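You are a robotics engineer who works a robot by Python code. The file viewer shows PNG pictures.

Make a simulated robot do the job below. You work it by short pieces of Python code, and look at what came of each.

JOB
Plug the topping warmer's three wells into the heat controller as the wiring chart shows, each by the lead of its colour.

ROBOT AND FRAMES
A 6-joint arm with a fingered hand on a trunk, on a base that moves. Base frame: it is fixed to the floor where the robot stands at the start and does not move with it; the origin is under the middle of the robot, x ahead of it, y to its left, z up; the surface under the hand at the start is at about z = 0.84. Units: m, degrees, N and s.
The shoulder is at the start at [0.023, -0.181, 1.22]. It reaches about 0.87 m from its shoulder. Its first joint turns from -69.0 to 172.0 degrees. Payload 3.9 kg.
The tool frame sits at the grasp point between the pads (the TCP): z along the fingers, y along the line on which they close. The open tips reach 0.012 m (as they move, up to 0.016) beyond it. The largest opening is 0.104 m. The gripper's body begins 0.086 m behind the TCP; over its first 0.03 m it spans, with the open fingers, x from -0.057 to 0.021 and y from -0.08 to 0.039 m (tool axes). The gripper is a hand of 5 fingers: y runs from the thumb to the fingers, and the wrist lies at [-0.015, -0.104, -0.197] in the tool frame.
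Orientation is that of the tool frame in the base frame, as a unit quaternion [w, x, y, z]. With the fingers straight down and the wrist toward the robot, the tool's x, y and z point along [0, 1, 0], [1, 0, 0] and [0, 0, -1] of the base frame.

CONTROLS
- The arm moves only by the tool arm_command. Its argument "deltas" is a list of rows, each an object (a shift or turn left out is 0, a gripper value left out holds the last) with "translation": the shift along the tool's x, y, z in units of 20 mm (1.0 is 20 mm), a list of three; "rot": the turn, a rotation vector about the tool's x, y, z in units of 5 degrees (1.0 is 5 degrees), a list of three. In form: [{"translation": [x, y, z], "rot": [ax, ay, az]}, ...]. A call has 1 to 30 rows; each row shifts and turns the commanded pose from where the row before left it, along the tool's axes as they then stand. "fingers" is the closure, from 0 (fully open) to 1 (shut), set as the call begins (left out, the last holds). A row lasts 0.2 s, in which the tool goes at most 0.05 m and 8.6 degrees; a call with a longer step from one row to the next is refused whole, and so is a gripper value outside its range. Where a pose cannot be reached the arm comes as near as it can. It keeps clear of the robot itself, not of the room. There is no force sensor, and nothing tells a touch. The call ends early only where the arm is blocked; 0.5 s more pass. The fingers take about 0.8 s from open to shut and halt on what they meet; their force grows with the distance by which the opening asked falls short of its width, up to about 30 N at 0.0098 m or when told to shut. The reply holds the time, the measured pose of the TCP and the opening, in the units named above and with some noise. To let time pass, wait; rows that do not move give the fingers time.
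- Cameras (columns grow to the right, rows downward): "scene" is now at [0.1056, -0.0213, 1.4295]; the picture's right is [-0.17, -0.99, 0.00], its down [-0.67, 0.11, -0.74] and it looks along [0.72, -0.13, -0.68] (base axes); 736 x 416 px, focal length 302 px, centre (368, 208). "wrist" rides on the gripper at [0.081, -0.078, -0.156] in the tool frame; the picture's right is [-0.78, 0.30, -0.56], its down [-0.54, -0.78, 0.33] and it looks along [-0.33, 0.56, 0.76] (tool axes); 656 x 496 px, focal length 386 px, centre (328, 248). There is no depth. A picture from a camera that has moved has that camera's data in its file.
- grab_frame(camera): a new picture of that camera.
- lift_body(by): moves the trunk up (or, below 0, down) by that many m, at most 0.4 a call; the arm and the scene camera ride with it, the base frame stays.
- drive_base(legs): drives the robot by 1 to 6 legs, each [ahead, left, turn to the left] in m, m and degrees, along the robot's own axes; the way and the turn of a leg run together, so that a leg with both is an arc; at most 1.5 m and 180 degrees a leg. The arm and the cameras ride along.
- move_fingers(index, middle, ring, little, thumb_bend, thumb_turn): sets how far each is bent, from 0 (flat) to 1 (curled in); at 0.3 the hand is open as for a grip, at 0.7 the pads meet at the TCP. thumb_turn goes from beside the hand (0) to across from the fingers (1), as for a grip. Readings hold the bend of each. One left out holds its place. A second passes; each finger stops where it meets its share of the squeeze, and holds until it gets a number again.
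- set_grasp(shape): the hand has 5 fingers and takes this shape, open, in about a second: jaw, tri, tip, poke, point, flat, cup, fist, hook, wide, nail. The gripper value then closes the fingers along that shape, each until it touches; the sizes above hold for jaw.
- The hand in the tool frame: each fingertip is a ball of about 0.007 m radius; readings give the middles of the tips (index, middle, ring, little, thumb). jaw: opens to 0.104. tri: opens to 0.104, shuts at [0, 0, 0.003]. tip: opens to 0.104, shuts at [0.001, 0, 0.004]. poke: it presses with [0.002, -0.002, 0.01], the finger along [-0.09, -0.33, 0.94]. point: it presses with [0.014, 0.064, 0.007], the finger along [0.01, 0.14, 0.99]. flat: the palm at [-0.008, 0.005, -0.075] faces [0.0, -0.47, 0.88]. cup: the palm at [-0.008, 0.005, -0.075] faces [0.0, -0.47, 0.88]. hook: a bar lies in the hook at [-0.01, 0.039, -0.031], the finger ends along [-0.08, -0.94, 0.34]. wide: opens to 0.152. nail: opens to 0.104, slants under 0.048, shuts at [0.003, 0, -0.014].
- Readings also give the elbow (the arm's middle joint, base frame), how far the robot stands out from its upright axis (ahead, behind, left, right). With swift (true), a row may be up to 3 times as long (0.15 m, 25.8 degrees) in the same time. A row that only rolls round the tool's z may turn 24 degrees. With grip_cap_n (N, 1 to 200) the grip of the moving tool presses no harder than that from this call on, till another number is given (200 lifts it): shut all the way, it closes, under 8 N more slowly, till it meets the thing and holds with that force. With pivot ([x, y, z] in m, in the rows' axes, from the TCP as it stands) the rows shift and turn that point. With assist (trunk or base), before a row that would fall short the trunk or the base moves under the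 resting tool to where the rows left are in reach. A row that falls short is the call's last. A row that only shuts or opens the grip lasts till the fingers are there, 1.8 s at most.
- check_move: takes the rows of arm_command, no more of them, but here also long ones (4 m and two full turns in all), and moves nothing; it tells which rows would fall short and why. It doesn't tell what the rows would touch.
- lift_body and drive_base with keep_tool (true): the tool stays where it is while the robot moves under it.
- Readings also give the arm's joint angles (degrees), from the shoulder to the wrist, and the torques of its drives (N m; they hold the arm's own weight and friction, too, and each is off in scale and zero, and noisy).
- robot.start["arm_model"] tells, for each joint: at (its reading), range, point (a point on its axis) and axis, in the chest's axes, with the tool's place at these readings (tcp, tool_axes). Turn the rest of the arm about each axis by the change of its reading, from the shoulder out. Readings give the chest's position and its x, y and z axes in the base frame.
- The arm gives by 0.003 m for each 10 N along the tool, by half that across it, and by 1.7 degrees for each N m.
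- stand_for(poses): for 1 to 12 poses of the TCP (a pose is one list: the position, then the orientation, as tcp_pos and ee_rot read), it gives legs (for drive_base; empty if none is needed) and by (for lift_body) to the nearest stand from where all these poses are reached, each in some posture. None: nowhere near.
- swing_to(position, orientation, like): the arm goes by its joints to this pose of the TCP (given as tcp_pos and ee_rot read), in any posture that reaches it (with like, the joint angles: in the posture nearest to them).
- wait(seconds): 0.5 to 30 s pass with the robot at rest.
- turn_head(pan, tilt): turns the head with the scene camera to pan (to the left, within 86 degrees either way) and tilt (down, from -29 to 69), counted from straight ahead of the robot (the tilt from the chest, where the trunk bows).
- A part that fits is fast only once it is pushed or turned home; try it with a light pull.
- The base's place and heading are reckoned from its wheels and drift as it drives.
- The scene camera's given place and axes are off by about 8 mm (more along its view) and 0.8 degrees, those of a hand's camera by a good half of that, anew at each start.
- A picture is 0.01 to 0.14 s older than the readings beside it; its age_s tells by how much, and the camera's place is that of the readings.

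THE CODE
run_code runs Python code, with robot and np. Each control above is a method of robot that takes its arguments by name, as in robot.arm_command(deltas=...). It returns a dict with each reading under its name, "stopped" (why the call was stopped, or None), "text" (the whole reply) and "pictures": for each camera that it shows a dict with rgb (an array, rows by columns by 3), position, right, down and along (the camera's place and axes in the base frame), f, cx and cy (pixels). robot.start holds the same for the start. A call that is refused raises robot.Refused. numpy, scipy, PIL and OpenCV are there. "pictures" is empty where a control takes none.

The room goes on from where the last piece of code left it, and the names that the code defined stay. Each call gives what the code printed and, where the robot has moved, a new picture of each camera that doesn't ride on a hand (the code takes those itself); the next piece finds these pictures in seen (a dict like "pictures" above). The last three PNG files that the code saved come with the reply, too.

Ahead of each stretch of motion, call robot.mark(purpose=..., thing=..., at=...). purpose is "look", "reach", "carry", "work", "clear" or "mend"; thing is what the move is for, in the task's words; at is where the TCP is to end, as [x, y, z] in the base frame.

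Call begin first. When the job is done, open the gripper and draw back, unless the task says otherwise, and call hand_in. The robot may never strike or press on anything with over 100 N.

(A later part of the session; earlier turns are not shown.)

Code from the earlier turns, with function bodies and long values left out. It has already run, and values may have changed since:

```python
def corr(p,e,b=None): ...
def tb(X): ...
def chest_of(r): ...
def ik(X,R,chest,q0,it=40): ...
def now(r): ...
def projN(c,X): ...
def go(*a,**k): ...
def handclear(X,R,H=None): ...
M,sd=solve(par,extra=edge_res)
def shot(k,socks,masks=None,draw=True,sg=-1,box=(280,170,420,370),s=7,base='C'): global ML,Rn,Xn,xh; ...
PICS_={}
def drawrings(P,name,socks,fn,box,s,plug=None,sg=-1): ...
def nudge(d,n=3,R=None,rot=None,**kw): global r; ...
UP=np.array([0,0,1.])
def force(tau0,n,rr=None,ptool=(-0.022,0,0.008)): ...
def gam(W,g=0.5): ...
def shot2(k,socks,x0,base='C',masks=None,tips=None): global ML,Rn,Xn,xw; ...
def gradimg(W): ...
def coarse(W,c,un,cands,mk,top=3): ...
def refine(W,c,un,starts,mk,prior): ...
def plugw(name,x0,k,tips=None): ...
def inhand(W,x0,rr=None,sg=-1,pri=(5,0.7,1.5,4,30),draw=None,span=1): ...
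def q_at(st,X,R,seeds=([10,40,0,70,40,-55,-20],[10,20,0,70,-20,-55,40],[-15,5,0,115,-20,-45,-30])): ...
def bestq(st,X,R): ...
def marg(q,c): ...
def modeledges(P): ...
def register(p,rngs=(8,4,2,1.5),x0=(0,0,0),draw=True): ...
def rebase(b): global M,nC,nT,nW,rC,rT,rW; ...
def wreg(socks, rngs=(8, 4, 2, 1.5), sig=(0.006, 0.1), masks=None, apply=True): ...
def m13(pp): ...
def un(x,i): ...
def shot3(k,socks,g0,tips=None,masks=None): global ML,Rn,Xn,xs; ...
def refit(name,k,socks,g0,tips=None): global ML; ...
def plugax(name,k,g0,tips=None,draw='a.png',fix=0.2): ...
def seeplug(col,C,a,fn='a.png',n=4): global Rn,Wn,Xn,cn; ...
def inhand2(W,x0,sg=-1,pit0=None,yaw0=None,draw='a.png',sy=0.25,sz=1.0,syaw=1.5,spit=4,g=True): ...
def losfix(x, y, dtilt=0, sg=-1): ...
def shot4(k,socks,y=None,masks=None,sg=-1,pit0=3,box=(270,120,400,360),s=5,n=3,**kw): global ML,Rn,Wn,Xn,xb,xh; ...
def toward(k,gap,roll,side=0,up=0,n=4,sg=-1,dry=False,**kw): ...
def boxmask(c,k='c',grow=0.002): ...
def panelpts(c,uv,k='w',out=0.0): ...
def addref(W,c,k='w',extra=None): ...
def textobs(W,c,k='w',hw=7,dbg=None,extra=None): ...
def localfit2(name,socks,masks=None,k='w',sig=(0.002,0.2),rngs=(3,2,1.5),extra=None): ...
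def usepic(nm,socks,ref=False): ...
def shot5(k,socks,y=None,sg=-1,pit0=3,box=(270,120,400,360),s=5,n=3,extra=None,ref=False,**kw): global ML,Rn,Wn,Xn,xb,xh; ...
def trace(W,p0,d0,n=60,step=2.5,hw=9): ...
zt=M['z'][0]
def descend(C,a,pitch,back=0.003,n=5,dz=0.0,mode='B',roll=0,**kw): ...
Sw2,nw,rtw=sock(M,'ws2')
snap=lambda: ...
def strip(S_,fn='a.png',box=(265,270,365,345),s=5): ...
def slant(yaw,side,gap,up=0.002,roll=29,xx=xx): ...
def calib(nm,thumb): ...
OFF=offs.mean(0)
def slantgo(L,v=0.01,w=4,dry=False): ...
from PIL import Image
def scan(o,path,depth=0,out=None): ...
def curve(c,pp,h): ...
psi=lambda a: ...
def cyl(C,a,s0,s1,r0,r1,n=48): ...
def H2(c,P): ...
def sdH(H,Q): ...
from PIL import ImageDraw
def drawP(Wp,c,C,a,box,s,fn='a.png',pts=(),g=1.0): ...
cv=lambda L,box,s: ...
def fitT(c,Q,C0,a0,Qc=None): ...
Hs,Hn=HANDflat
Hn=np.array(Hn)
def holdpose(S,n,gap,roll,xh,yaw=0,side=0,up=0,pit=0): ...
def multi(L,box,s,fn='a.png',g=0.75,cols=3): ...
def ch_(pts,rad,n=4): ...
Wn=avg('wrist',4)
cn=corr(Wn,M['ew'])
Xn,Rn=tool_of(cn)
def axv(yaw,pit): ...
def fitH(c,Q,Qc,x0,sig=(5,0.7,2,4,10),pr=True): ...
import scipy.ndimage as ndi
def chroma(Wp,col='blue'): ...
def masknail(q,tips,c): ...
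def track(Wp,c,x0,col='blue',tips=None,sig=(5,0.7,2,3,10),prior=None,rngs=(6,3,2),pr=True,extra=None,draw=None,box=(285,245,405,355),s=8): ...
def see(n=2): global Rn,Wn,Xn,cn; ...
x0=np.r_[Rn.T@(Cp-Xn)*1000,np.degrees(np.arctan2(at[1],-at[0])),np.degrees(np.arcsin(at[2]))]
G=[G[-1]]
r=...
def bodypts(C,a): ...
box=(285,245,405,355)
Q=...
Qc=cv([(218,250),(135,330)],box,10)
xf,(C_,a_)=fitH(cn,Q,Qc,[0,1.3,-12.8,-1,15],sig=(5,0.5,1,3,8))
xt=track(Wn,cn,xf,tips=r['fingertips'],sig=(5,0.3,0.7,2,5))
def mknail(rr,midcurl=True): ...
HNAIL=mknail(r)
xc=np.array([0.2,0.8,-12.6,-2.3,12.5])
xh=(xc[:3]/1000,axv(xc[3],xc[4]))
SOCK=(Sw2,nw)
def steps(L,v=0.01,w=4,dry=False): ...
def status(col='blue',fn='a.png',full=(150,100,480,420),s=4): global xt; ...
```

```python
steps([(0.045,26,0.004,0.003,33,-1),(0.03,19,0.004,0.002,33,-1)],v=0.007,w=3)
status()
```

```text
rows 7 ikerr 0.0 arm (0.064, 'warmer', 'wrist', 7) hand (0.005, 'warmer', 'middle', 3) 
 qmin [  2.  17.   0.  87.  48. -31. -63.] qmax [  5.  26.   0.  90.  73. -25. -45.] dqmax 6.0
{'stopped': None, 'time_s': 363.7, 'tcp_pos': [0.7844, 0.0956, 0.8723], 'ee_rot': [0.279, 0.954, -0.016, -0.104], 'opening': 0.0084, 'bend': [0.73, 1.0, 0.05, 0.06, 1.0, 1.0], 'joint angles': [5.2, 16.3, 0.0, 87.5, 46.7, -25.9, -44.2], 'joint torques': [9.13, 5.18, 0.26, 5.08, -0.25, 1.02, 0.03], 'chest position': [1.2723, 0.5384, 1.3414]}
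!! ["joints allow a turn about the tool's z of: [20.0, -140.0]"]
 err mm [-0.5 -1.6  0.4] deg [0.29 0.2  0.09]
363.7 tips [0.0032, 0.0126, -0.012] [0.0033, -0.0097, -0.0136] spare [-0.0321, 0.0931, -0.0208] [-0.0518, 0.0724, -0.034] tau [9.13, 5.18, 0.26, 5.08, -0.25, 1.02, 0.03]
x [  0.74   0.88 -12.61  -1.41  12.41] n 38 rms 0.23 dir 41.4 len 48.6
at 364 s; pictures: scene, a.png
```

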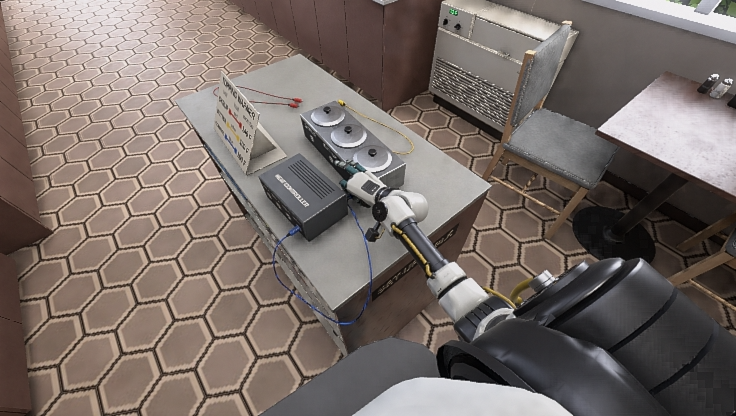

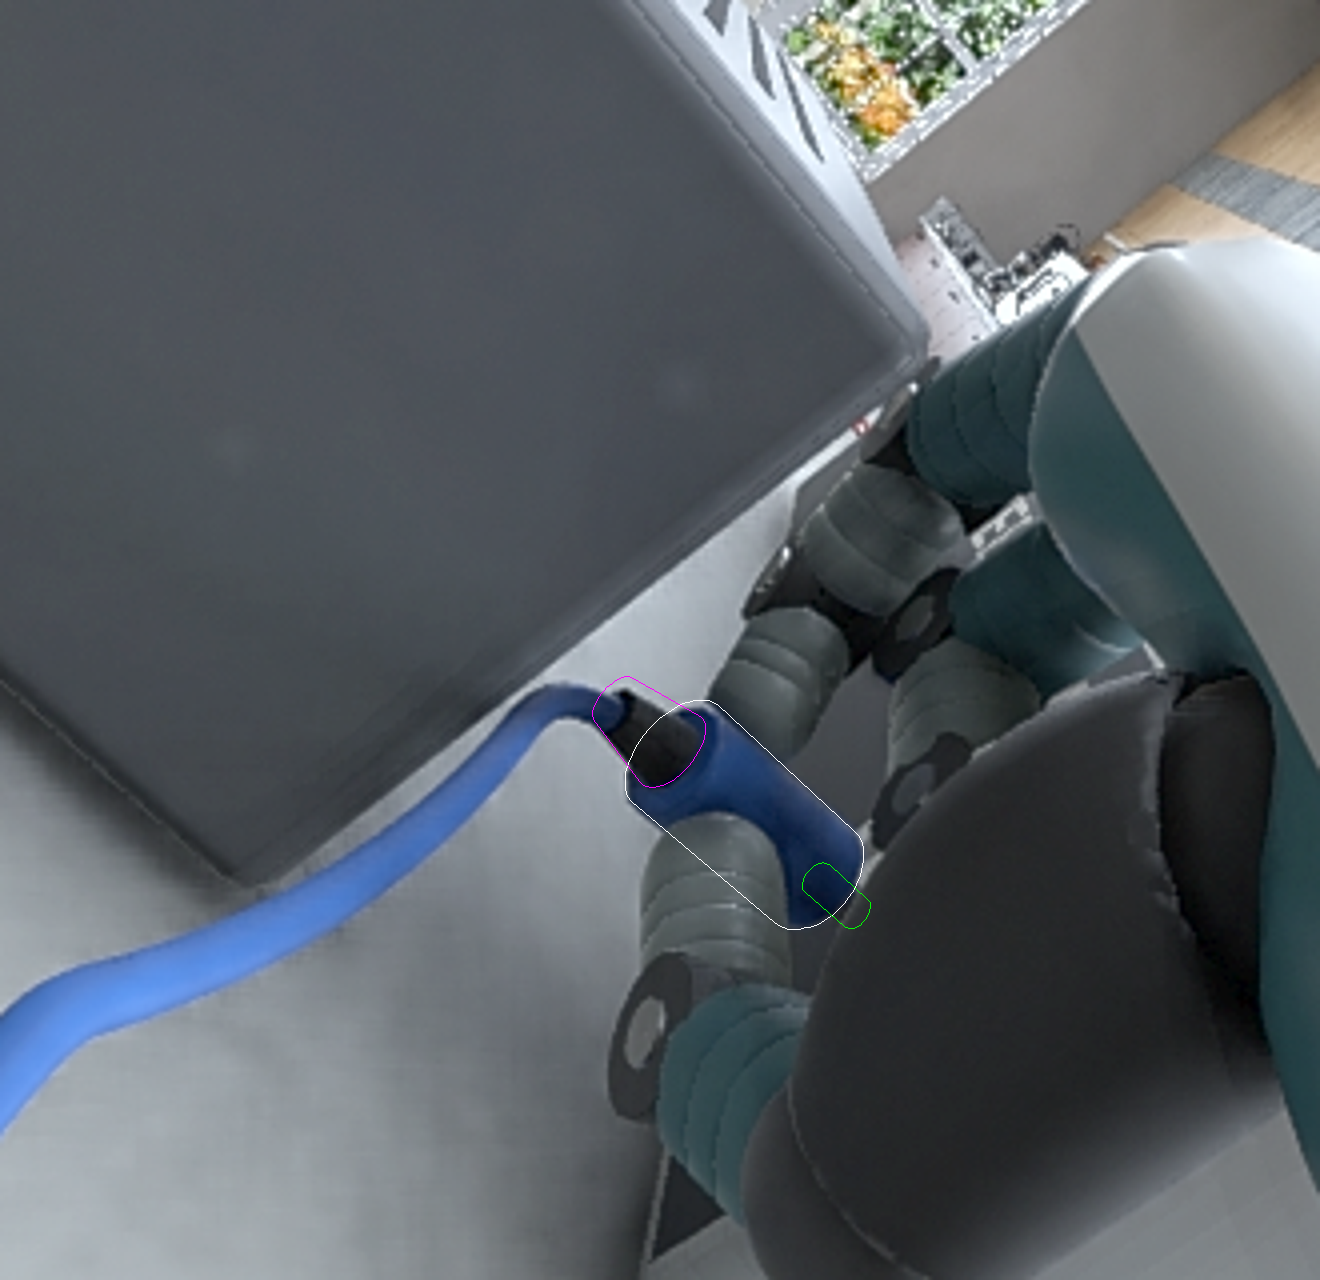

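```python
steps([(0.015,12,0.004,0.001,33,-1),(0.0,6,0.004,0.001,33,-1)],v=0.006,w=2.5)
status()
```

```text
rows 8 ikerr 0.1 arm (0.038, 'warmer', 'wrist', 8) hand (0.004, 'warmer', 'palm', 5) 
 qmin [  6.   7.   0.  77.  12. -26. -45.] qmax [ 11.  17.   0.  86.  48. -17. -17.] dqmax 6.0
{'stopped': None, 'time_s': 365.9, 'tcp_pos': [0.7751, 0.0657, 0.8707], 'ee_rot': [0.269, 0.946, -0.128, -0.13], 'opening': 0.0084, 'bend': [0.73, 1.0, 0.05, 0.06, 1.0, 1.0], 'joint angles': [10.4, 7.1, 0.0, 77.6, 11.5, -17.4, -15.7], 'joint torques': [10.4, 2.68, 0.27, 5.19, -0.69, 1.23, 0.03], 'chest position': [1.2724, 0.5367, 1.341]}
!! ["joints allow a turn about the tool's z of: [0.0, -160.0]"]
 err mm [ 2.   0.9 -0.2] deg [-0.19 -0.48 -0.15]
365.9 tips [0.0032, 0.0126, -0.012] [0.0033, -0.0097, -0.0136] spare [-0.0321, 0.0931, -0.0208] [-0.0518, 0.0724, -0.034] tau [10.4, 2.68, 0.27, 5.19, -0.69, 1.23, 0.03]
x [  0.36   0.85 -12.28   0.27  11.84] n 24 rms 0.39 dir 39.3 len 48.2
at 366 s; pictures: scene, a.png
```

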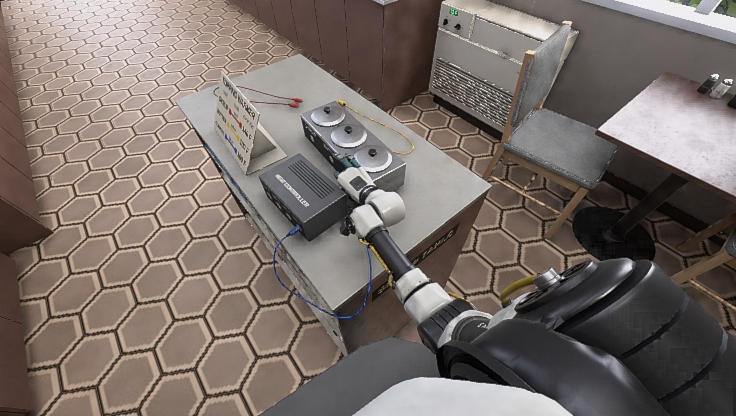

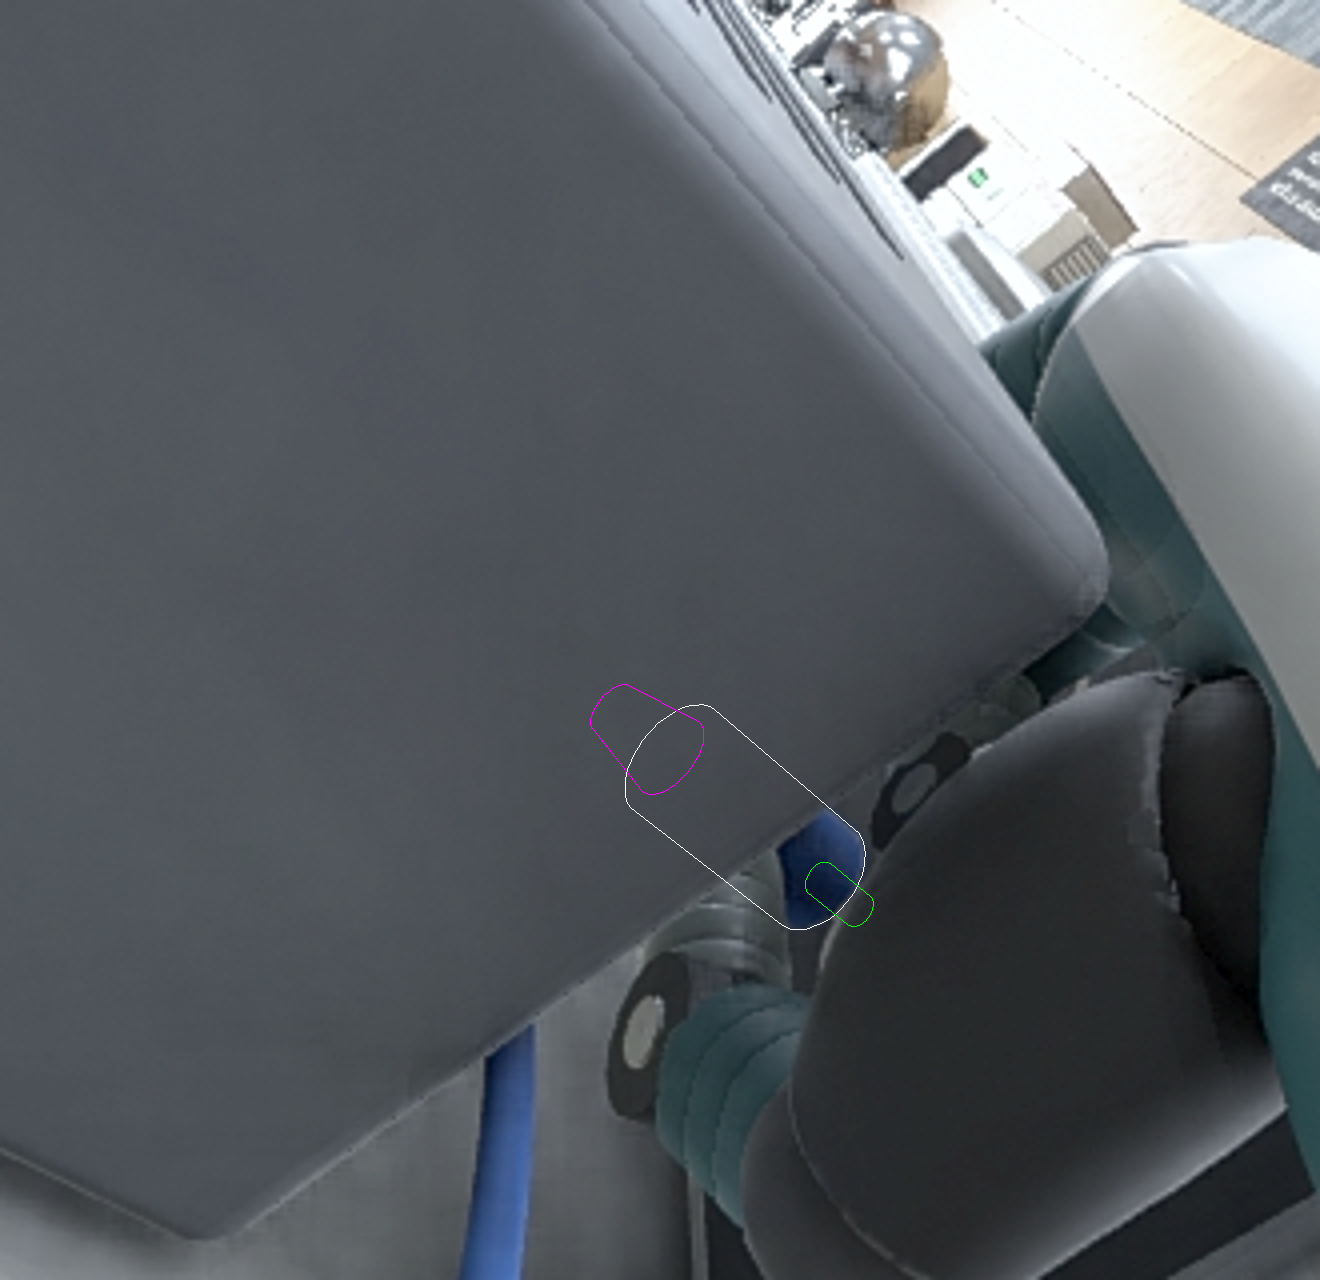

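```python
see(6); PICS_['N1']=Wn
print({k:np.round(M[k],4) for k in ('w','c','ws','cs','ring','ew','z')})
print(handclear(Xn,Rn,HNAIL))
def relsock(X,R,x,S,n):
    a=R@axv(x[3],x[4]); tip=X+R@(x[:3]/1000)+a*0.02175; rt_=np.cross(-n,UP); d=tip-S
    print('pin tip: side %.1f up %.1f gap %.1f | yaw %.1f pitch %.1f'%(d@rt_*1000,d[2]*1000,d@n*1000,np.degrees(np.arctan2(-a@rt_,-a@n)),np.degrees(np.arcsin(a[2]))))
    return np.array([d@rt_,d[2],d@n])
relsock(Xn,Rn,xt,Sw2,nw); relsock(*now(r),xt,Sw2,nw)
def boxedges(b,z0):
    o=[]
    return o
im=Image.fromarray((255*(Wn['rgb']/255.)**0.6).astype(np.uint8)).resize((1640,1240),Image.BICUBIC); d=ImageDraw.Draw(im)
E=modeledges(M); print(type(E),len(E),E[0])
im.save('a.png')
drawP(Wn,cn,None,None,(325,285,395,365),14,fn='b.png',g=0.45)
```

```text
{'w': array([  0.7108,  -0.0415, -19.3653,   0.3856,   0.1383,   0.0919]), 'c': array([  0.9426,  -0.0194, -12.55  ,   0.2167,   0.1387,   0.0929]), 'ws': array([0.1249, 0.0381]), 'cs': array([0.05  , 0.0381]), 'ring': array([0.0111, 0.0031, 0.0006]), 'ew': array([ 0.0017,  0.0035, -0.0002,  0.0276,  0.1715,  0.0166]), 'z': array([0.8422])}
{'camera': ('ctrl', 61), 'flange': ('warmer', 30), 'index': ('ctrl', 13), 'little': ('warmer', 4), 'middle': ('warmer', 13), 'palm': ('warmer', 3), 'ring': ('warmer', 3), 'thumb': ('ctrl', 10)}
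pin tip: side 0.2 up -0.7 gap 5.8 | yaw 7.6 pitch 0.3
pin tip: side 0.7 up 1.0 gap 5.7 | yaw 7.6 pitch 0.4
<class 'tuple'> 2 [[ 0.7963 -0.7557  0.8422]
 [ 0.805  -0.7232  0.8422]
 [ 0.8138 -0.6907  0.8422]
 [ 0.8225 -0.6581  0.8422]
 [ 0.8313 -0.6256  0.8422]
 [ 0.84   -0.5931  0.8422]
 [ 0.8488 -0.5606  0.8422]
 [ 0.8576 -0.528   0.8422]
 [ 0.8663 -0.4955  0.8422]
 [ 0.8751 -0.463   0.8422]
 [ 0.8838 -0.4305  0.8422]
 [ 0.8926 -0.3979  0.8422]
 [ 0.9013 -0.3654  0.8422]
 [ 0.9101 -0.3329  0.8422]
 [ 0.9189 -0.3004  0.8422]
 [ 0.9276 -0.2678  0.8422]
 [ 0.9364 -0.2353  0.8422]
 [ 0.9451 -0.2028  0.8422]
 [ 0.9539 -0.1702  0.8422]
 [ 0.9626 -0.1377  0.8422]
 [ 0.9714 -0.1052  0.8422]
 [ 0.9802 -0.0727  0.8422]
 [ 0.9889 -0.0401  0.8422]
 [ 0.9977 -0.0076  0.8422]
 [ 1.0064  0.0249  0.8422]
 [ 1.0152  0.0574  0.8422]
 [ 1.0239  0.09    0.8422]
 [ 1.0327  0.1225  0.8422]
 [ 1.0415  0.155   0.8422]
 [ 1.0502  0.1876  0.8422]
 [ 1.033   0.2612  0.8422]
 [ 1.0156  0.2659  0.8422]
 [ 0.9981  0.2706  0.8422]
 [ 0.9807  0.2753  0.8422]
 [ 0.9632  0.28    0.8422]
 [ 0.9458  0.2846  0.8422]
 [ 0.9283  0.2893  0.8422]
 [ 0.9109  0.294   0.8422]
 [ 0.8934  0.2987  0.8422]
 [ 0.876   0.3034  0.8422]
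 [ 0.8585  0.3081  0.8422]
 [ 0.8411  0.3128  0.8422]
 [ 0.8236  0.3175  0.8422]
 [ 0.8062  0.3222  0.8422]
 [ 0.7887  0.3269  0.8422]
 [ 0.7713  0.3316  0.8422]
 [ 0.7538  0.3363  0.8422]
 [ 0.7364  0.341   0.8422]
 [ 0.7189  0.3457  0.8422]
 [ 0.7015  0.3504  0.8422]
 [ 0.684   0.3551  0.8422]
 [ 0.6666  0.3598  0.8422]
 [ 0.6491  0.3645  0.8422]
 [ 0.6317  0.3692  0.8422]
 [ 0.6142  0.3739  0.8422]
 [ 0.5968  0.3786  0.8422]
 [ 0.5793  0.3833  0.8422]
 [ 0.5619  0.388   0.8422]
 [ 0.5444  0.3927  0.8422]
 [ 0.527   0.3974  0.8422]
 [ 0.4752  0.3424  0.8422]
 [ 0.4664  0.3098  0.8422]
 [ 0.4577  0.2773  0.8422]
 [ 0.4489  0.2448  0.8422]
 [ 0.4401  0.2123  0.8422]
 [ 0.4314  0.1797  0.8422]
 [ 0.4226  0.1472  0.8422]
 [ 0.4139  0.1147  0.8422]
 [ 0.4051  0.0822  0.8422]
 [ 0.3964  0.0496  0.8422]
 [ 0.3876  0.0171  0.8422]
 [ 0.3788 -0.0154  0.8422]
 [ 0.3701 -0.048   0.8422]
 [ 0.3613 -0.0805  0.8422]
 [ 0.3526 -0.113   0.8422]
 [ 0.3438 -0.1455  0.8422]
 [ 0.3351 -0.1781  0.8422]
 [ 0.3263 -0.2106  0.8422]
 [ 0.3175 -0.2431  0.8422]
 [ 0.3088 -0.2756  0.8422]
 [ 0.3    -0.3082  0.8422]
 [ 0.2913 -0.3407  0.8422]
 [ 0.2825 -0.3732  0.8422]
 [ 0.2738 -0.4058  0.8422]
 [ 0.265  -0.4383  0.8422]
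 [ 0.2562 -0.4708  0.8422]
 [ 0.2475 -0.5033  0.8422]
 [ 0.2387 -0.5359  0.8422]
 [ 0.23   -0.5684  0.8422]
 [ 0.2212 -0.6009  0.8422]
 [ 0.2384 -0.6745  0.8422]
 [ 0.2559 -0.6792  0.8422]
 [ 0.2733 -0.6839  0.8422]
 [ 0.2908 -0.6886  0.8422]
 [ 0.3082 -0.6933  0.8422]
 [ 0.3257 -0.698   0.8422]
 [ 0.3431 -0.7027  0.8422]
 [ 0.3606 -0.7074  0.8422]
 [ 0.378  -0.7121  0.8422]
 [ 0.3955 -0.7168  0.8422]
 [ 0.4129 -0.7215  0.8422]
 [ 0.4303 -0.7262  0.8422]
 [ 0.4478 -0.7309  0.8422]
 [ 0.4652 -0.7356  0.8422]
 [ 0.4827 -0.7403  0.8422]
 [ 0.5001 -0.745   0.8422]
 [ 0.5176 -0.7497  0.8422]
 [ 0.535  -0.7544  0.8422]
 [ 0.5525 -0.7591  0.8422]
 [ 0.5699 -0.7638  0.8422]
 [ 0.5874 -0.7685  0.8422]
 [ 0.6048 -0.7732  0.8422]
 [ 0.6223 -0.7779  0.8422]
 [ 0.6397 -0.7826  0.8422]
 [ 0.6572 -0.7873  0.8422]
 [ 0.6746 -0.792   0.8422]
 [ 0.6921 -0.7967  0.8422]
 [ 0.7095 -0.8014  0.8422]
 [ 0.727  -0.8061  0.8422]
 [ 0.7444 -0.8108  0.8422]
 [ 0.6546 -0.2016  0.9342]
 [ 0.6671 -0.166   0.9342]
 [ 0.6796 -0.1304  0.9342]
 [ 0.6921 -0.0949  0.9342]
 [ 0.7046 -0.0593  0.9342]
 [ 0.7171 -0.0237  0.9342]
 [ 0.7296  0.0118  0.9342]
 [ 0.7421  0.0474  0.9342]
 [ 0.7546  0.083   0.9342]
 [ 0.7671  0.1186  0.9342]
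 [ 0.7669  0.1431  0.9342]
 [ 0.7542  0.1476  0.9342]
 [ 0.7414  0.1521  0.9342]
 [ 0.7287  0.1566  0.9342]
 [ 0.7159  0.1611  0.9342]
 [ 0.7032  0.1655  0.9342]
 [ 0.6904  0.17    0.9342]
 [ 0.6776  0.1745  0.9342]
 [ 0.6649  0.179   0.9342]
 [ 0.6521  0.1835  0.9342]
 [ 0.6366  0.1644  0.9342]
 [ 0.6241  0.1288  0.9342]
 [ 0.6116  0.0933  0.9342]
 [ 0.5991  0.0577  0.9342]
 [ 0.5866  0.0221  0.9342]
 [ 0.5741 -0.0134  0.9342]
 [ 0.5616 -0.049   0.9342]
 [ 0.5491 -0.0846  0.9342]
 [ 0.5366 -0.1201  0.9342]
 [ 0.5241 -0.1557  0.9342]
 [ 0.5243 -0.1803  0.9342]
 [ 0.537  -0.1848  0.9342]
 [ 0.5498 -0.1893  0.9342]
 [ 0.5625 -0.1937  0.9342]
 [ 0.5753 -0.1982  0.9342]
 [ 0.588  -0.2027  0.9342]
 [ 0.6008 -0.2072  0.9342]
 [ 0.6136 -0.2117  0.9342]
 [ 0.6263 -0.2162  0.9342]
 [ 0.6391 -0.2206  0.9342]
 [ 0.9218 -0.1125  0.9351]
 [ 0.9264 -0.0918  0.9351]
 [ 0.931  -0.0711  0.9351]
 [ 0.9356 -0.0504  0.9351]
 [ 0.9402 -0.0297  0.9351]
 [ 0.9449 -0.009   0.9351]
 [ 0.9495  0.0117  0.9351]
 [ 0.9541  0.0323  0.9351]
 [ 0.9587  0.053   0.9351]
 [ 0.9633  0.0737  0.9351]
 [ 0.958   0.0882  0.9351]
 [ 0.9447  0.0912  0.9351]
 [ 0.9315  0.0941  0.9351]
 [ 0.9183  0.097   0.9351]
 [ 0.905   0.1     0.9351]
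 [ 0.8918  0.1029  0.9351]
 [ 0.8786  0.1059  0.9351]
 [ 0.8653  0.1088  0.9351]
 [ 0.8521  0.1118  0.9351]
 [ 0.8389  0.1147  0.9351]
 [ 0.8279  0.1038  0.9351]
 [ 0.8233  0.0832  0.9351]
 [ 0.8187  0.0625  0.9351]
 [ 0.8141  0.0418  0.9351]
 [ 0.8095  0.0211  0.9351]
 [ 0.8049  0.0004  0.9351]
 [ 0.8003 -0.0203  0.9351]
 [ 0.7957 -0.041   0.9351]
 [ 0.7911 -0.0616  0.9351]
 [ 0.7865 -0.0823  0.9351]
 [ 0.7918 -0.0968  0.9351]
 [ 0.805  -0.0998  0.9351]
 [ 0.8182 -0.1027  0.9351]
 [ 0.8315 -0.1057  0.9351]
 [ 0.8447 -0.1086  0.9351]
 [ 0.8579 -0.1116  0.9351]
 [ 0.8712 -0.1145  0.9351]
 [ 0.8844 -0.1174  0.9351]
 [ 0.8976 -0.1204  0.9351]
 [ 0.9109 -0.1233  0.9351]
 [ 0.8061 -0.5149  0.8442]
 [ 0.8153 -0.4871  0.8442]
 [ 0.8245 -0.4593  0.8442]
 [ 0.8337 -0.4315  0.8442]
 [ 0.843  -0.4036  0.8442]
 [ 0.8522 -0.3758  0.8442]
 [ 0.8614 -0.348   0.8442]
 [ 0.8706 -0.3201  0.8442]
 [ 0.8798 -0.2923  0.8442]
 [ 0.889  -0.2645  0.8442]
 [ 0.8887 -0.2454  0.8552]
 [ 0.8789 -0.2422  0.8732]
 [ 0.8691 -0.239   0.8911]
 [ 0.8593 -0.2358  0.9091]
 [ 0.8495 -0.2325  0.927 ]
 [ 0.8397 -0.2293  0.945 ]
 [ 0.8299 -0.2261  0.9629]
 [ 0.8201 -0.2229  0.9809]
 [ 0.8104 -0.2197  0.9988]
 [ 0.8006 -0.2165  1.0167]
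 [ 0.7891 -0.2315  1.0278]
 [ 0.7801 -0.2593  1.0279]
 [ 0.7712 -0.2871  1.0281]
 [ 0.7623 -0.3149  1.0282]
 [ 0.7533 -0.3427  1.0283]
 [ 0.7444 -0.3705  1.0284]
 [ 0.7355 -0.3983  1.0285]
 [ 0.7265 -0.426   1.0287]
 [ 0.7176 -0.4538  1.0288]
 [ 0.7087 -0.4816  1.0289]
 [ 0.709  -0.5007  1.0179]
 [ 0.7185 -0.5039  0.9998]
 [ 0.728  -0.5072  0.9818]
 [ 0.7376 -0.5105  0.9637]
 [ 0.7471 -0.5137  0.9456]
 [ 0.7566 -0.517   0.9276]
 [ 0.7661 -0.5202  0.9095]
 [ 0.7756 -0.5235  0.8914]
 [ 0.7851 -0.5268  0.8734]
 [ 0.7946 -0.53    0.8553]]
at 366 s; pictures: a.png, b.png
```

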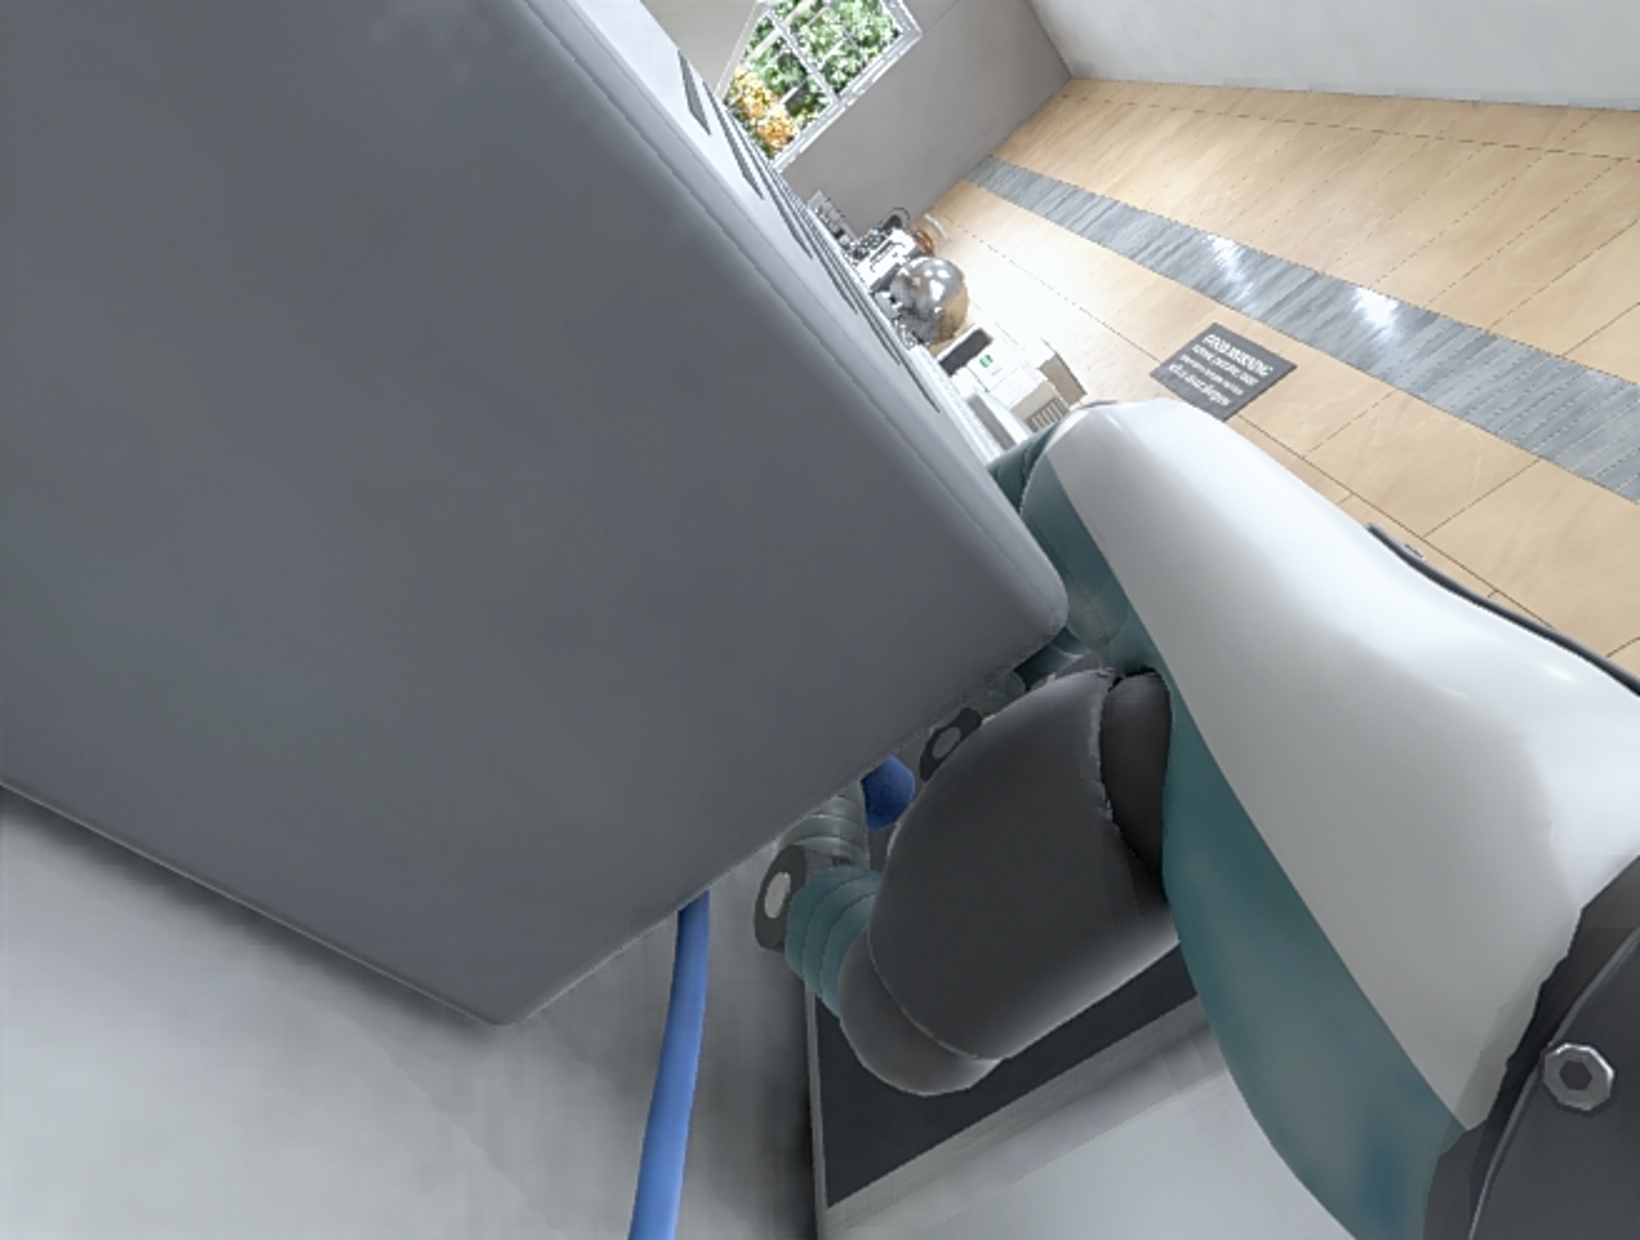

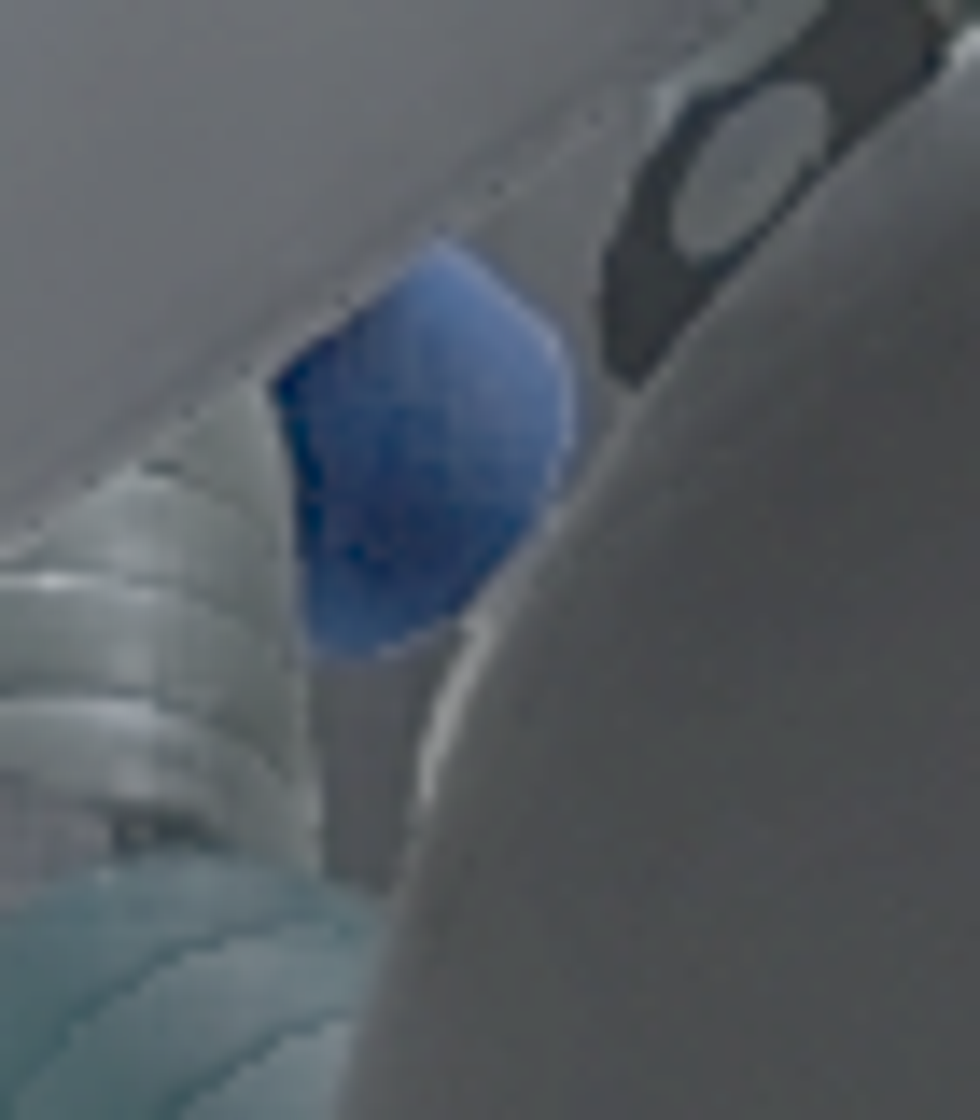

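```python
print(list(PICS_.keys()))
L=[]
for k,p in PICS_.items():
    if isinstance(p,dict) and 'rgb' in p and p['rgb'].shape[0]==496:
        c=corr(p,M['ew']); pos=np.array(c['position']); u=projN(c,Sw2[None])[0]; dep=(Sw2-pos)@np.array(c['along'])
        print(k,np.round(tb(pos),3),round(pos[2]-zt,3),np.round(u),round(dep,3))
        if 0<dep<0.33 and 0<u[0]<656 and 0<u[1]<496: L.append(k)
print(L)
im=Image.new('RGB',(4*492,372*((len(L)+3)//4))); d=ImageDraw.Draw(im)
for i,k in enumerate(L):
    im.paste(Image.fromarray((255*(PICS_[k]['rgb']/255.)**0.6).astype(np.uint8)).resize((492,372)),((i%4)*492,(i//4)*372)); d.text(((i%4)*492+5,(i//4)*372+5),k,fill='red')
im.save('a.png')
```

```text
['S1', 'S2', 'S3', 'S4', 'S5', 'S6', 'S7', 'S8', 'S9', 'S10', 'S11', 'S12', 'S13', 'S14', 'S15', 'S16', 'S17', 'S18', 'S19', 'S20', 'S21', 'S22', 'S23', 'S24', 'S25', 'S26', 'S27', 'S28', 'S29', 'N1']
N1 [0.446 0.133] 0.098 [372. 333.] 0.193
['N1']
at 366 s; pictures: a.png
```

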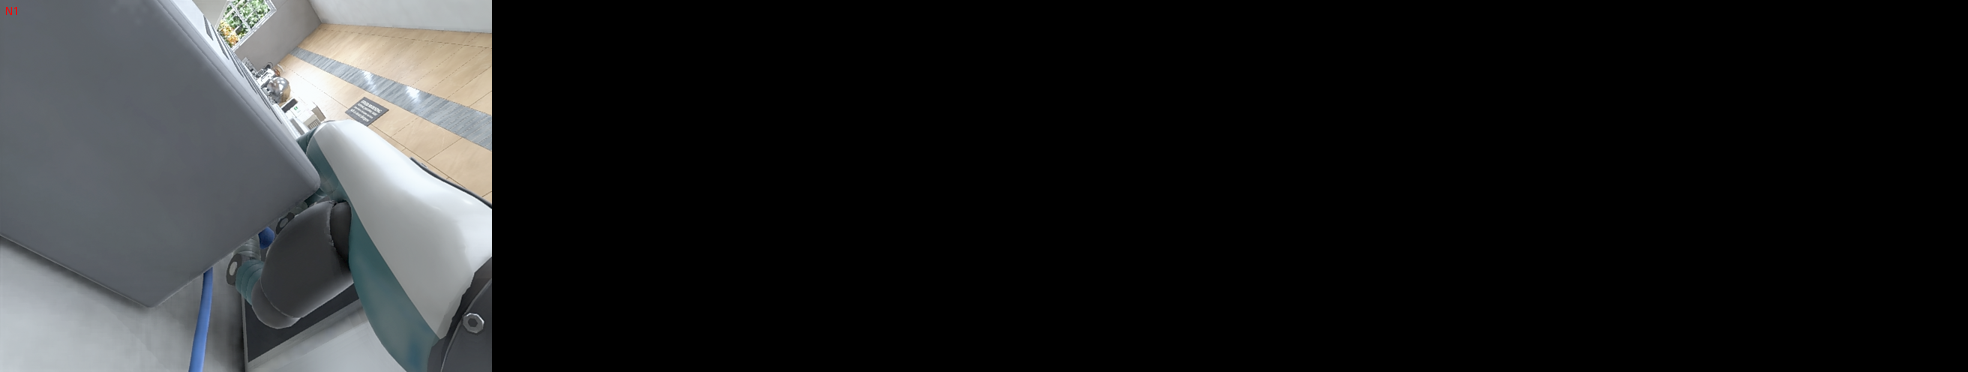

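```python
p=PICS_['S1']; print(type(p), [type(x) for x in p] if isinstance(p,(tuple,list)) else None)
def getpic(p):
    if isinstance(p,dict) and 'rgb' in p: return p
    for x in (p if isinstance(p,(tuple,list)) else p.values()):
        if isinstance(x,dict) and 'rgb' in x: return x
L=[]
for k in PICS_:
    p=getpic(PICS_[k]); c=corr(p,M['ew']); pos=np.array(c['position']); u=projN(c,Sw2[None])[0]; dep=(Sw2-pos)@np.array(c['along'])
    print(k,np.round(tb(pos),3),round(pos[2]-zt,3),np.round(u),round(dep,3))
    if 0<dep<0.3 and 0<u[0]<656 and 0<u[1]<496: L.append(k)
print(L)
im=Image.new('RGB',(4*492,372*((len(L)+3)//4))); d=ImageDraw.Draw(im)
for i,k in enumerate(L):
    im.paste(Image.fromarray((255*(getpic(PICS_[k])['rgb']/255.)**0.6).astype(np.uint8)).resize((492,372)),((i%4)*492,(i//4)*372)); d.text(((i%4)*492+5,(i//4)*372+5),k,fill='red')
im.save('a.png')
```

```text
<class 'tuple'> [<class 'dict'>, <class 'str'>, <class 'str'>]
S1 [ 0.474 -0.076] 0.128 [504. 428.] 0.323
S2 [ 0.476 -0.069] 0.129 [499. 424.] 0.321
S3 [ 0.475 -0.064] 0.128 [497. 422.] 0.319
S4 [ 0.475 -0.064] 0.128 [497. 422.] 0.319
S5 [ 0.476 -0.061] 0.131 [494. 420.] 0.319
S6 [ 0.477 -0.064] 0.128 [494. 420.] 0.321
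S7 [ 0.474 -0.065] 0.129 [496. 424.] 0.319
S8 [ 0.472 -0.073] 0.133 [497. 432.] 0.322
S9 [ 0.475 -0.073] 0.13 [497. 427.] 0.324
S10 [ 0.471 -0.071] 0.128 [503. 430.] 0.319
S11 [ 0.473 -0.07 ] 0.128 [501. 428.] 0.32
S12 [ 0.472 -0.069] 0.168 [458. 445.] 0.333
S13 [ 0.43  -0.135] 0.123 [363. 407.] 0.389
S14 [ 0.429 -0.127] 0.103 [382. 407.] 0.377
S15 [ 0.43  -0.127] 0.103 [382. 407.] 0.377
S16 [ 0.429 -0.125] 0.103 [385. 408.] 0.374
S17 [ 0.429 -0.12 ] 0.106 [381. 406.] 0.371
S18 [ 0.43  -0.118] 0.106 [382. 405.] 0.37
S19 [ 0.43  -0.118] 0.105 [383. 405.] 0.371
S20 [ 0.429 -0.123] 0.102 [382. 408.] 0.373
S21 [ 0.433 -0.104] 0.168 [397. 415.] 0.368
S22 [0.565 0.124] 0.149 [337. 234.] 0.314
S23 [0.501 0.128] 0.142 [353. 281.] 0.257
S24 [0.471 0.136] 0.139 [352. 305.] 0.228
S25 [0.439 0.131] 0.23 [268. 410.] 0.244
S26 [0.445 0.139] 0.215 [271. 408.] 0.235
S27 [0.443 0.139] 0.174 [315. 378.] 0.216
S28 [0.566 0.225] 0.15 [399. 297.] 0.28
S29 [0.5   0.179] 0.148 [359. 315.] 0.234
N1 [0.446 0.133] 0.098 [372. 333.] 0.193
['S23', 'S24', 'S25', 'S26', 'S27', 'S28', 'S29', 'N1']
at 366 s; pictures: a.png
```

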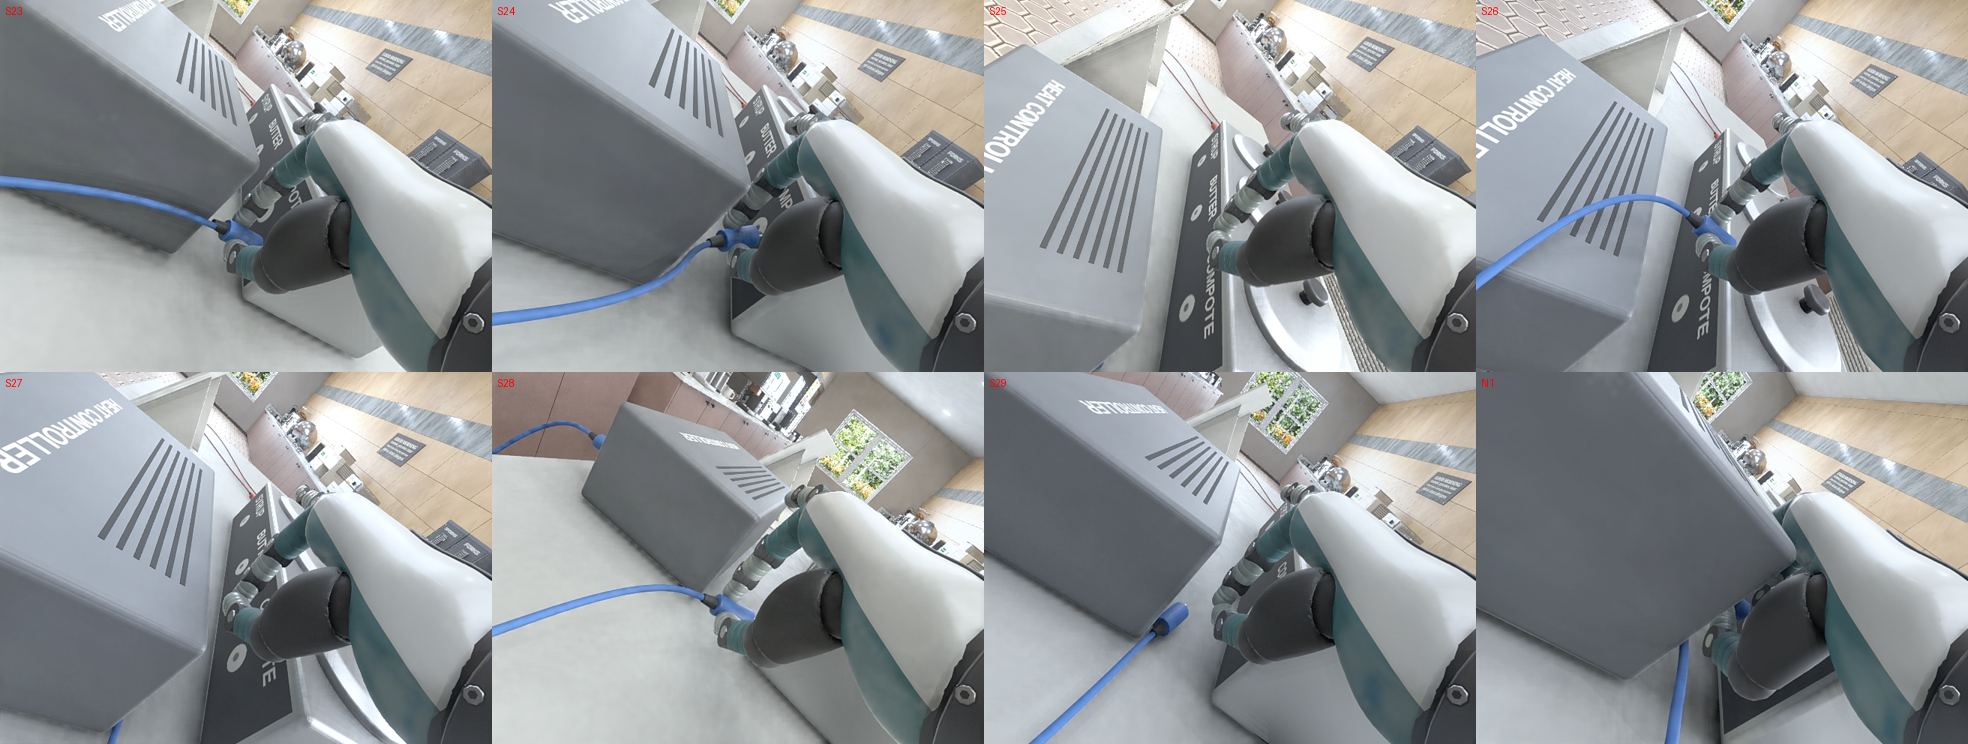

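```python
def rectify(p,c,S,n,s0=-0.035,s1=0.08,h0=-0.04,h1=0.02,res=1e-4,g=0.55,out=0.0):
    rt_=np.cross(-n,UP); ss=np.arange(s0,s1,res); hh=np.arange(h1,h0,-res)
    P=S+n*out+ss[None,:,None]*rt_+hh[:,None,None]*UP; q=projN(c,P.reshape(-1,3)).reshape(len(hh),len(ss),2)
    im=np.stack([ndi.map_coordinates(p['rgb'][...,k].astype(float),[q[...,1],q[...,0]],order=3,mode='nearest') for k in range(3)],-1)
    I=Image.fromarray((255*(np.clip(im,0,255)/255)**g).astype(np.uint8)); d=ImageDraw.Draw(I)
    f=lambda s,h:((s-s0)/res,(h1-h)/res)
    for rad in (0.0111,0.0031):
        a,b=f(-rad,rad),f(rad,-rad); d.ellipse((a[0],a[1],b[0],b[1]),outline='red')
    for s in np.arange(0.06,0.0751,0.005): d.line([f(s,-0.04),f(s,-0.025)],fill='yellow'); d.line([f(s,0.0),f(s,0.01)],fill='yellow')
    for h in (-0.03,-0.035): d.line([f(0.045,h),f(0.08,h)],fill='yellow'); d.line([f(-0.01,h),f(0.01,h)],fill='yellow')
    return I
ims=[]
for k in ('S27','S24','S26','N1'):
    p=getpic(PICS_[k]); ims.append(rectify(p,corr(p,M['ew']),Sw2,nw,res=1.25e-4))
w_,h_=ims[0].size; im=Image.new('RGB',(2*w_,2*h_))
for i,I in enumerate(ims): im.paste(I,((i%2)*w_,(i//2)*h_))
im.save('a.png'); print(w_,h_)
```

```text
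920 480
at 366 s; pictures: a.png
```

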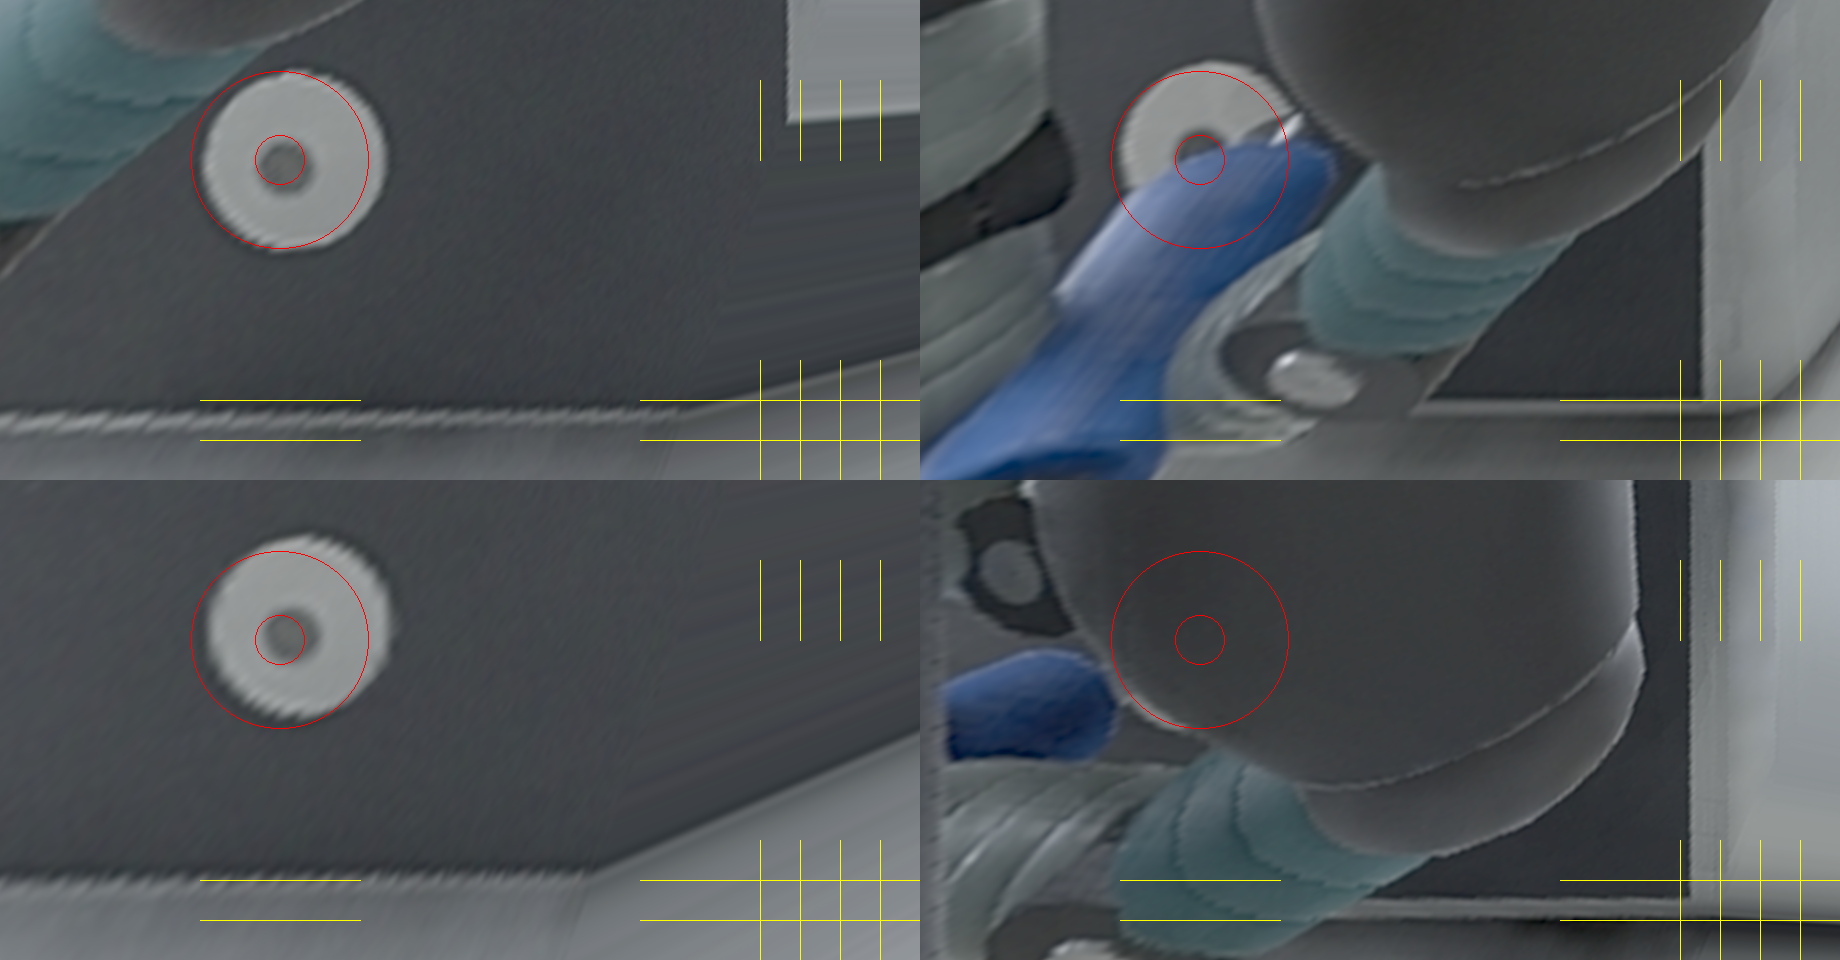

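```python
box=(325,285,395,365)
Q=cv([(455,246),(500,285),(550,327),(575,380),(578,440),(560,505),(520,570),(475,615),(420,645),(370,660),(325,655)],box,14)
xq,(C_,a_)=fitH(cn,Q,None,[0.5,0.88,-12.5,-1,12.2],sig=(1.5,0.3,0.6,2,2))
relsock(Xn,Rn,xq,Sw2,nw)
drawP(Wn,cn,C_,a_,box,10,fn='b.png',g=0.45,pts=Q)
cp=np.array(cn['position'])-Sw2; print('los',cp@rtw/(cp@nw),cp[2]/(cp@nw))
xh=(xq[:3]/1000,axv(xq[3],xq[4]))
for side,yaw,gap,up in [(0.0026,4.5,0.003,0.0006),(-0.0003,4,0.0,-0.0008),(-0.0003,2,-0.003,-0.0008),(-0.0003,0,-0.008,-0.0008)]:
    X_,R_=holdpose(Sw2,nw,gap,33,xh,yaw,side,up,-0.5); h=handclear(X_,R_,HNAIL)
    print(side,yaw,gap,{str(k):v for k,v in h.items() if v[1]<10},np.round(ik(X_,R_,chest_of(r),np.array(r['joint angles']))[0],1))
```

```text
x [  0.13   0.91 -12.47  -0.35  12.8 ] sd [0.34 0.25 0.48 1.65 1.81] res [-0.2 -0.1  0.  -0.1  0.1  0.1  0.1  0.1 -0.1 -0.1 -0.5]
pin tip: side 0.2 up -0.9 gap 5.6 | yaw 7.6 pitch -0.9
los 1.3156786682849828 0.5200475598665903
0.0026 4.5 0.003 {'little': ('lids', 5), 'palm': ('ctrl', 3), 'ring': ('warmer', 3), 'thumb': ('ctrl', 8)} [ 10.4   6.    0.   75.2  -0.4 -14.8  -4.2]
-0.0003 4 0.0 {'little': ('lids', 3), 'middle': ('warmer', 8), 'palm': ('warmer', 3), 'ring': ('warmer', 1), 'thumb': ('ctrl', 9)} [ 11.1   6.1   0.   73.6  -2.  -14.   -2.5]
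-0.0003 2 -0.003 {'little': ('lids', 2), 'middle': ('warmer', 6), 'palm': ('warmer', 3), 'ring': ('warmer', 1), 'thumb': ('ctrl', 8)} [ 11.4   5.8   0.   71.4 -11.5 -12.6   7.2]
-0.0003 0 -0.008 {'little': ('lids', 0), 'middle': ('warmer', 1), 'palm': ('warmer', 1), 'ring': ('warmer', 1), 'thumb': ('warmer', 7)} [ 11.8   6.    0.   68.8 -22.3 -11.2  18.7]
at 366 s; pictures: b.png
```

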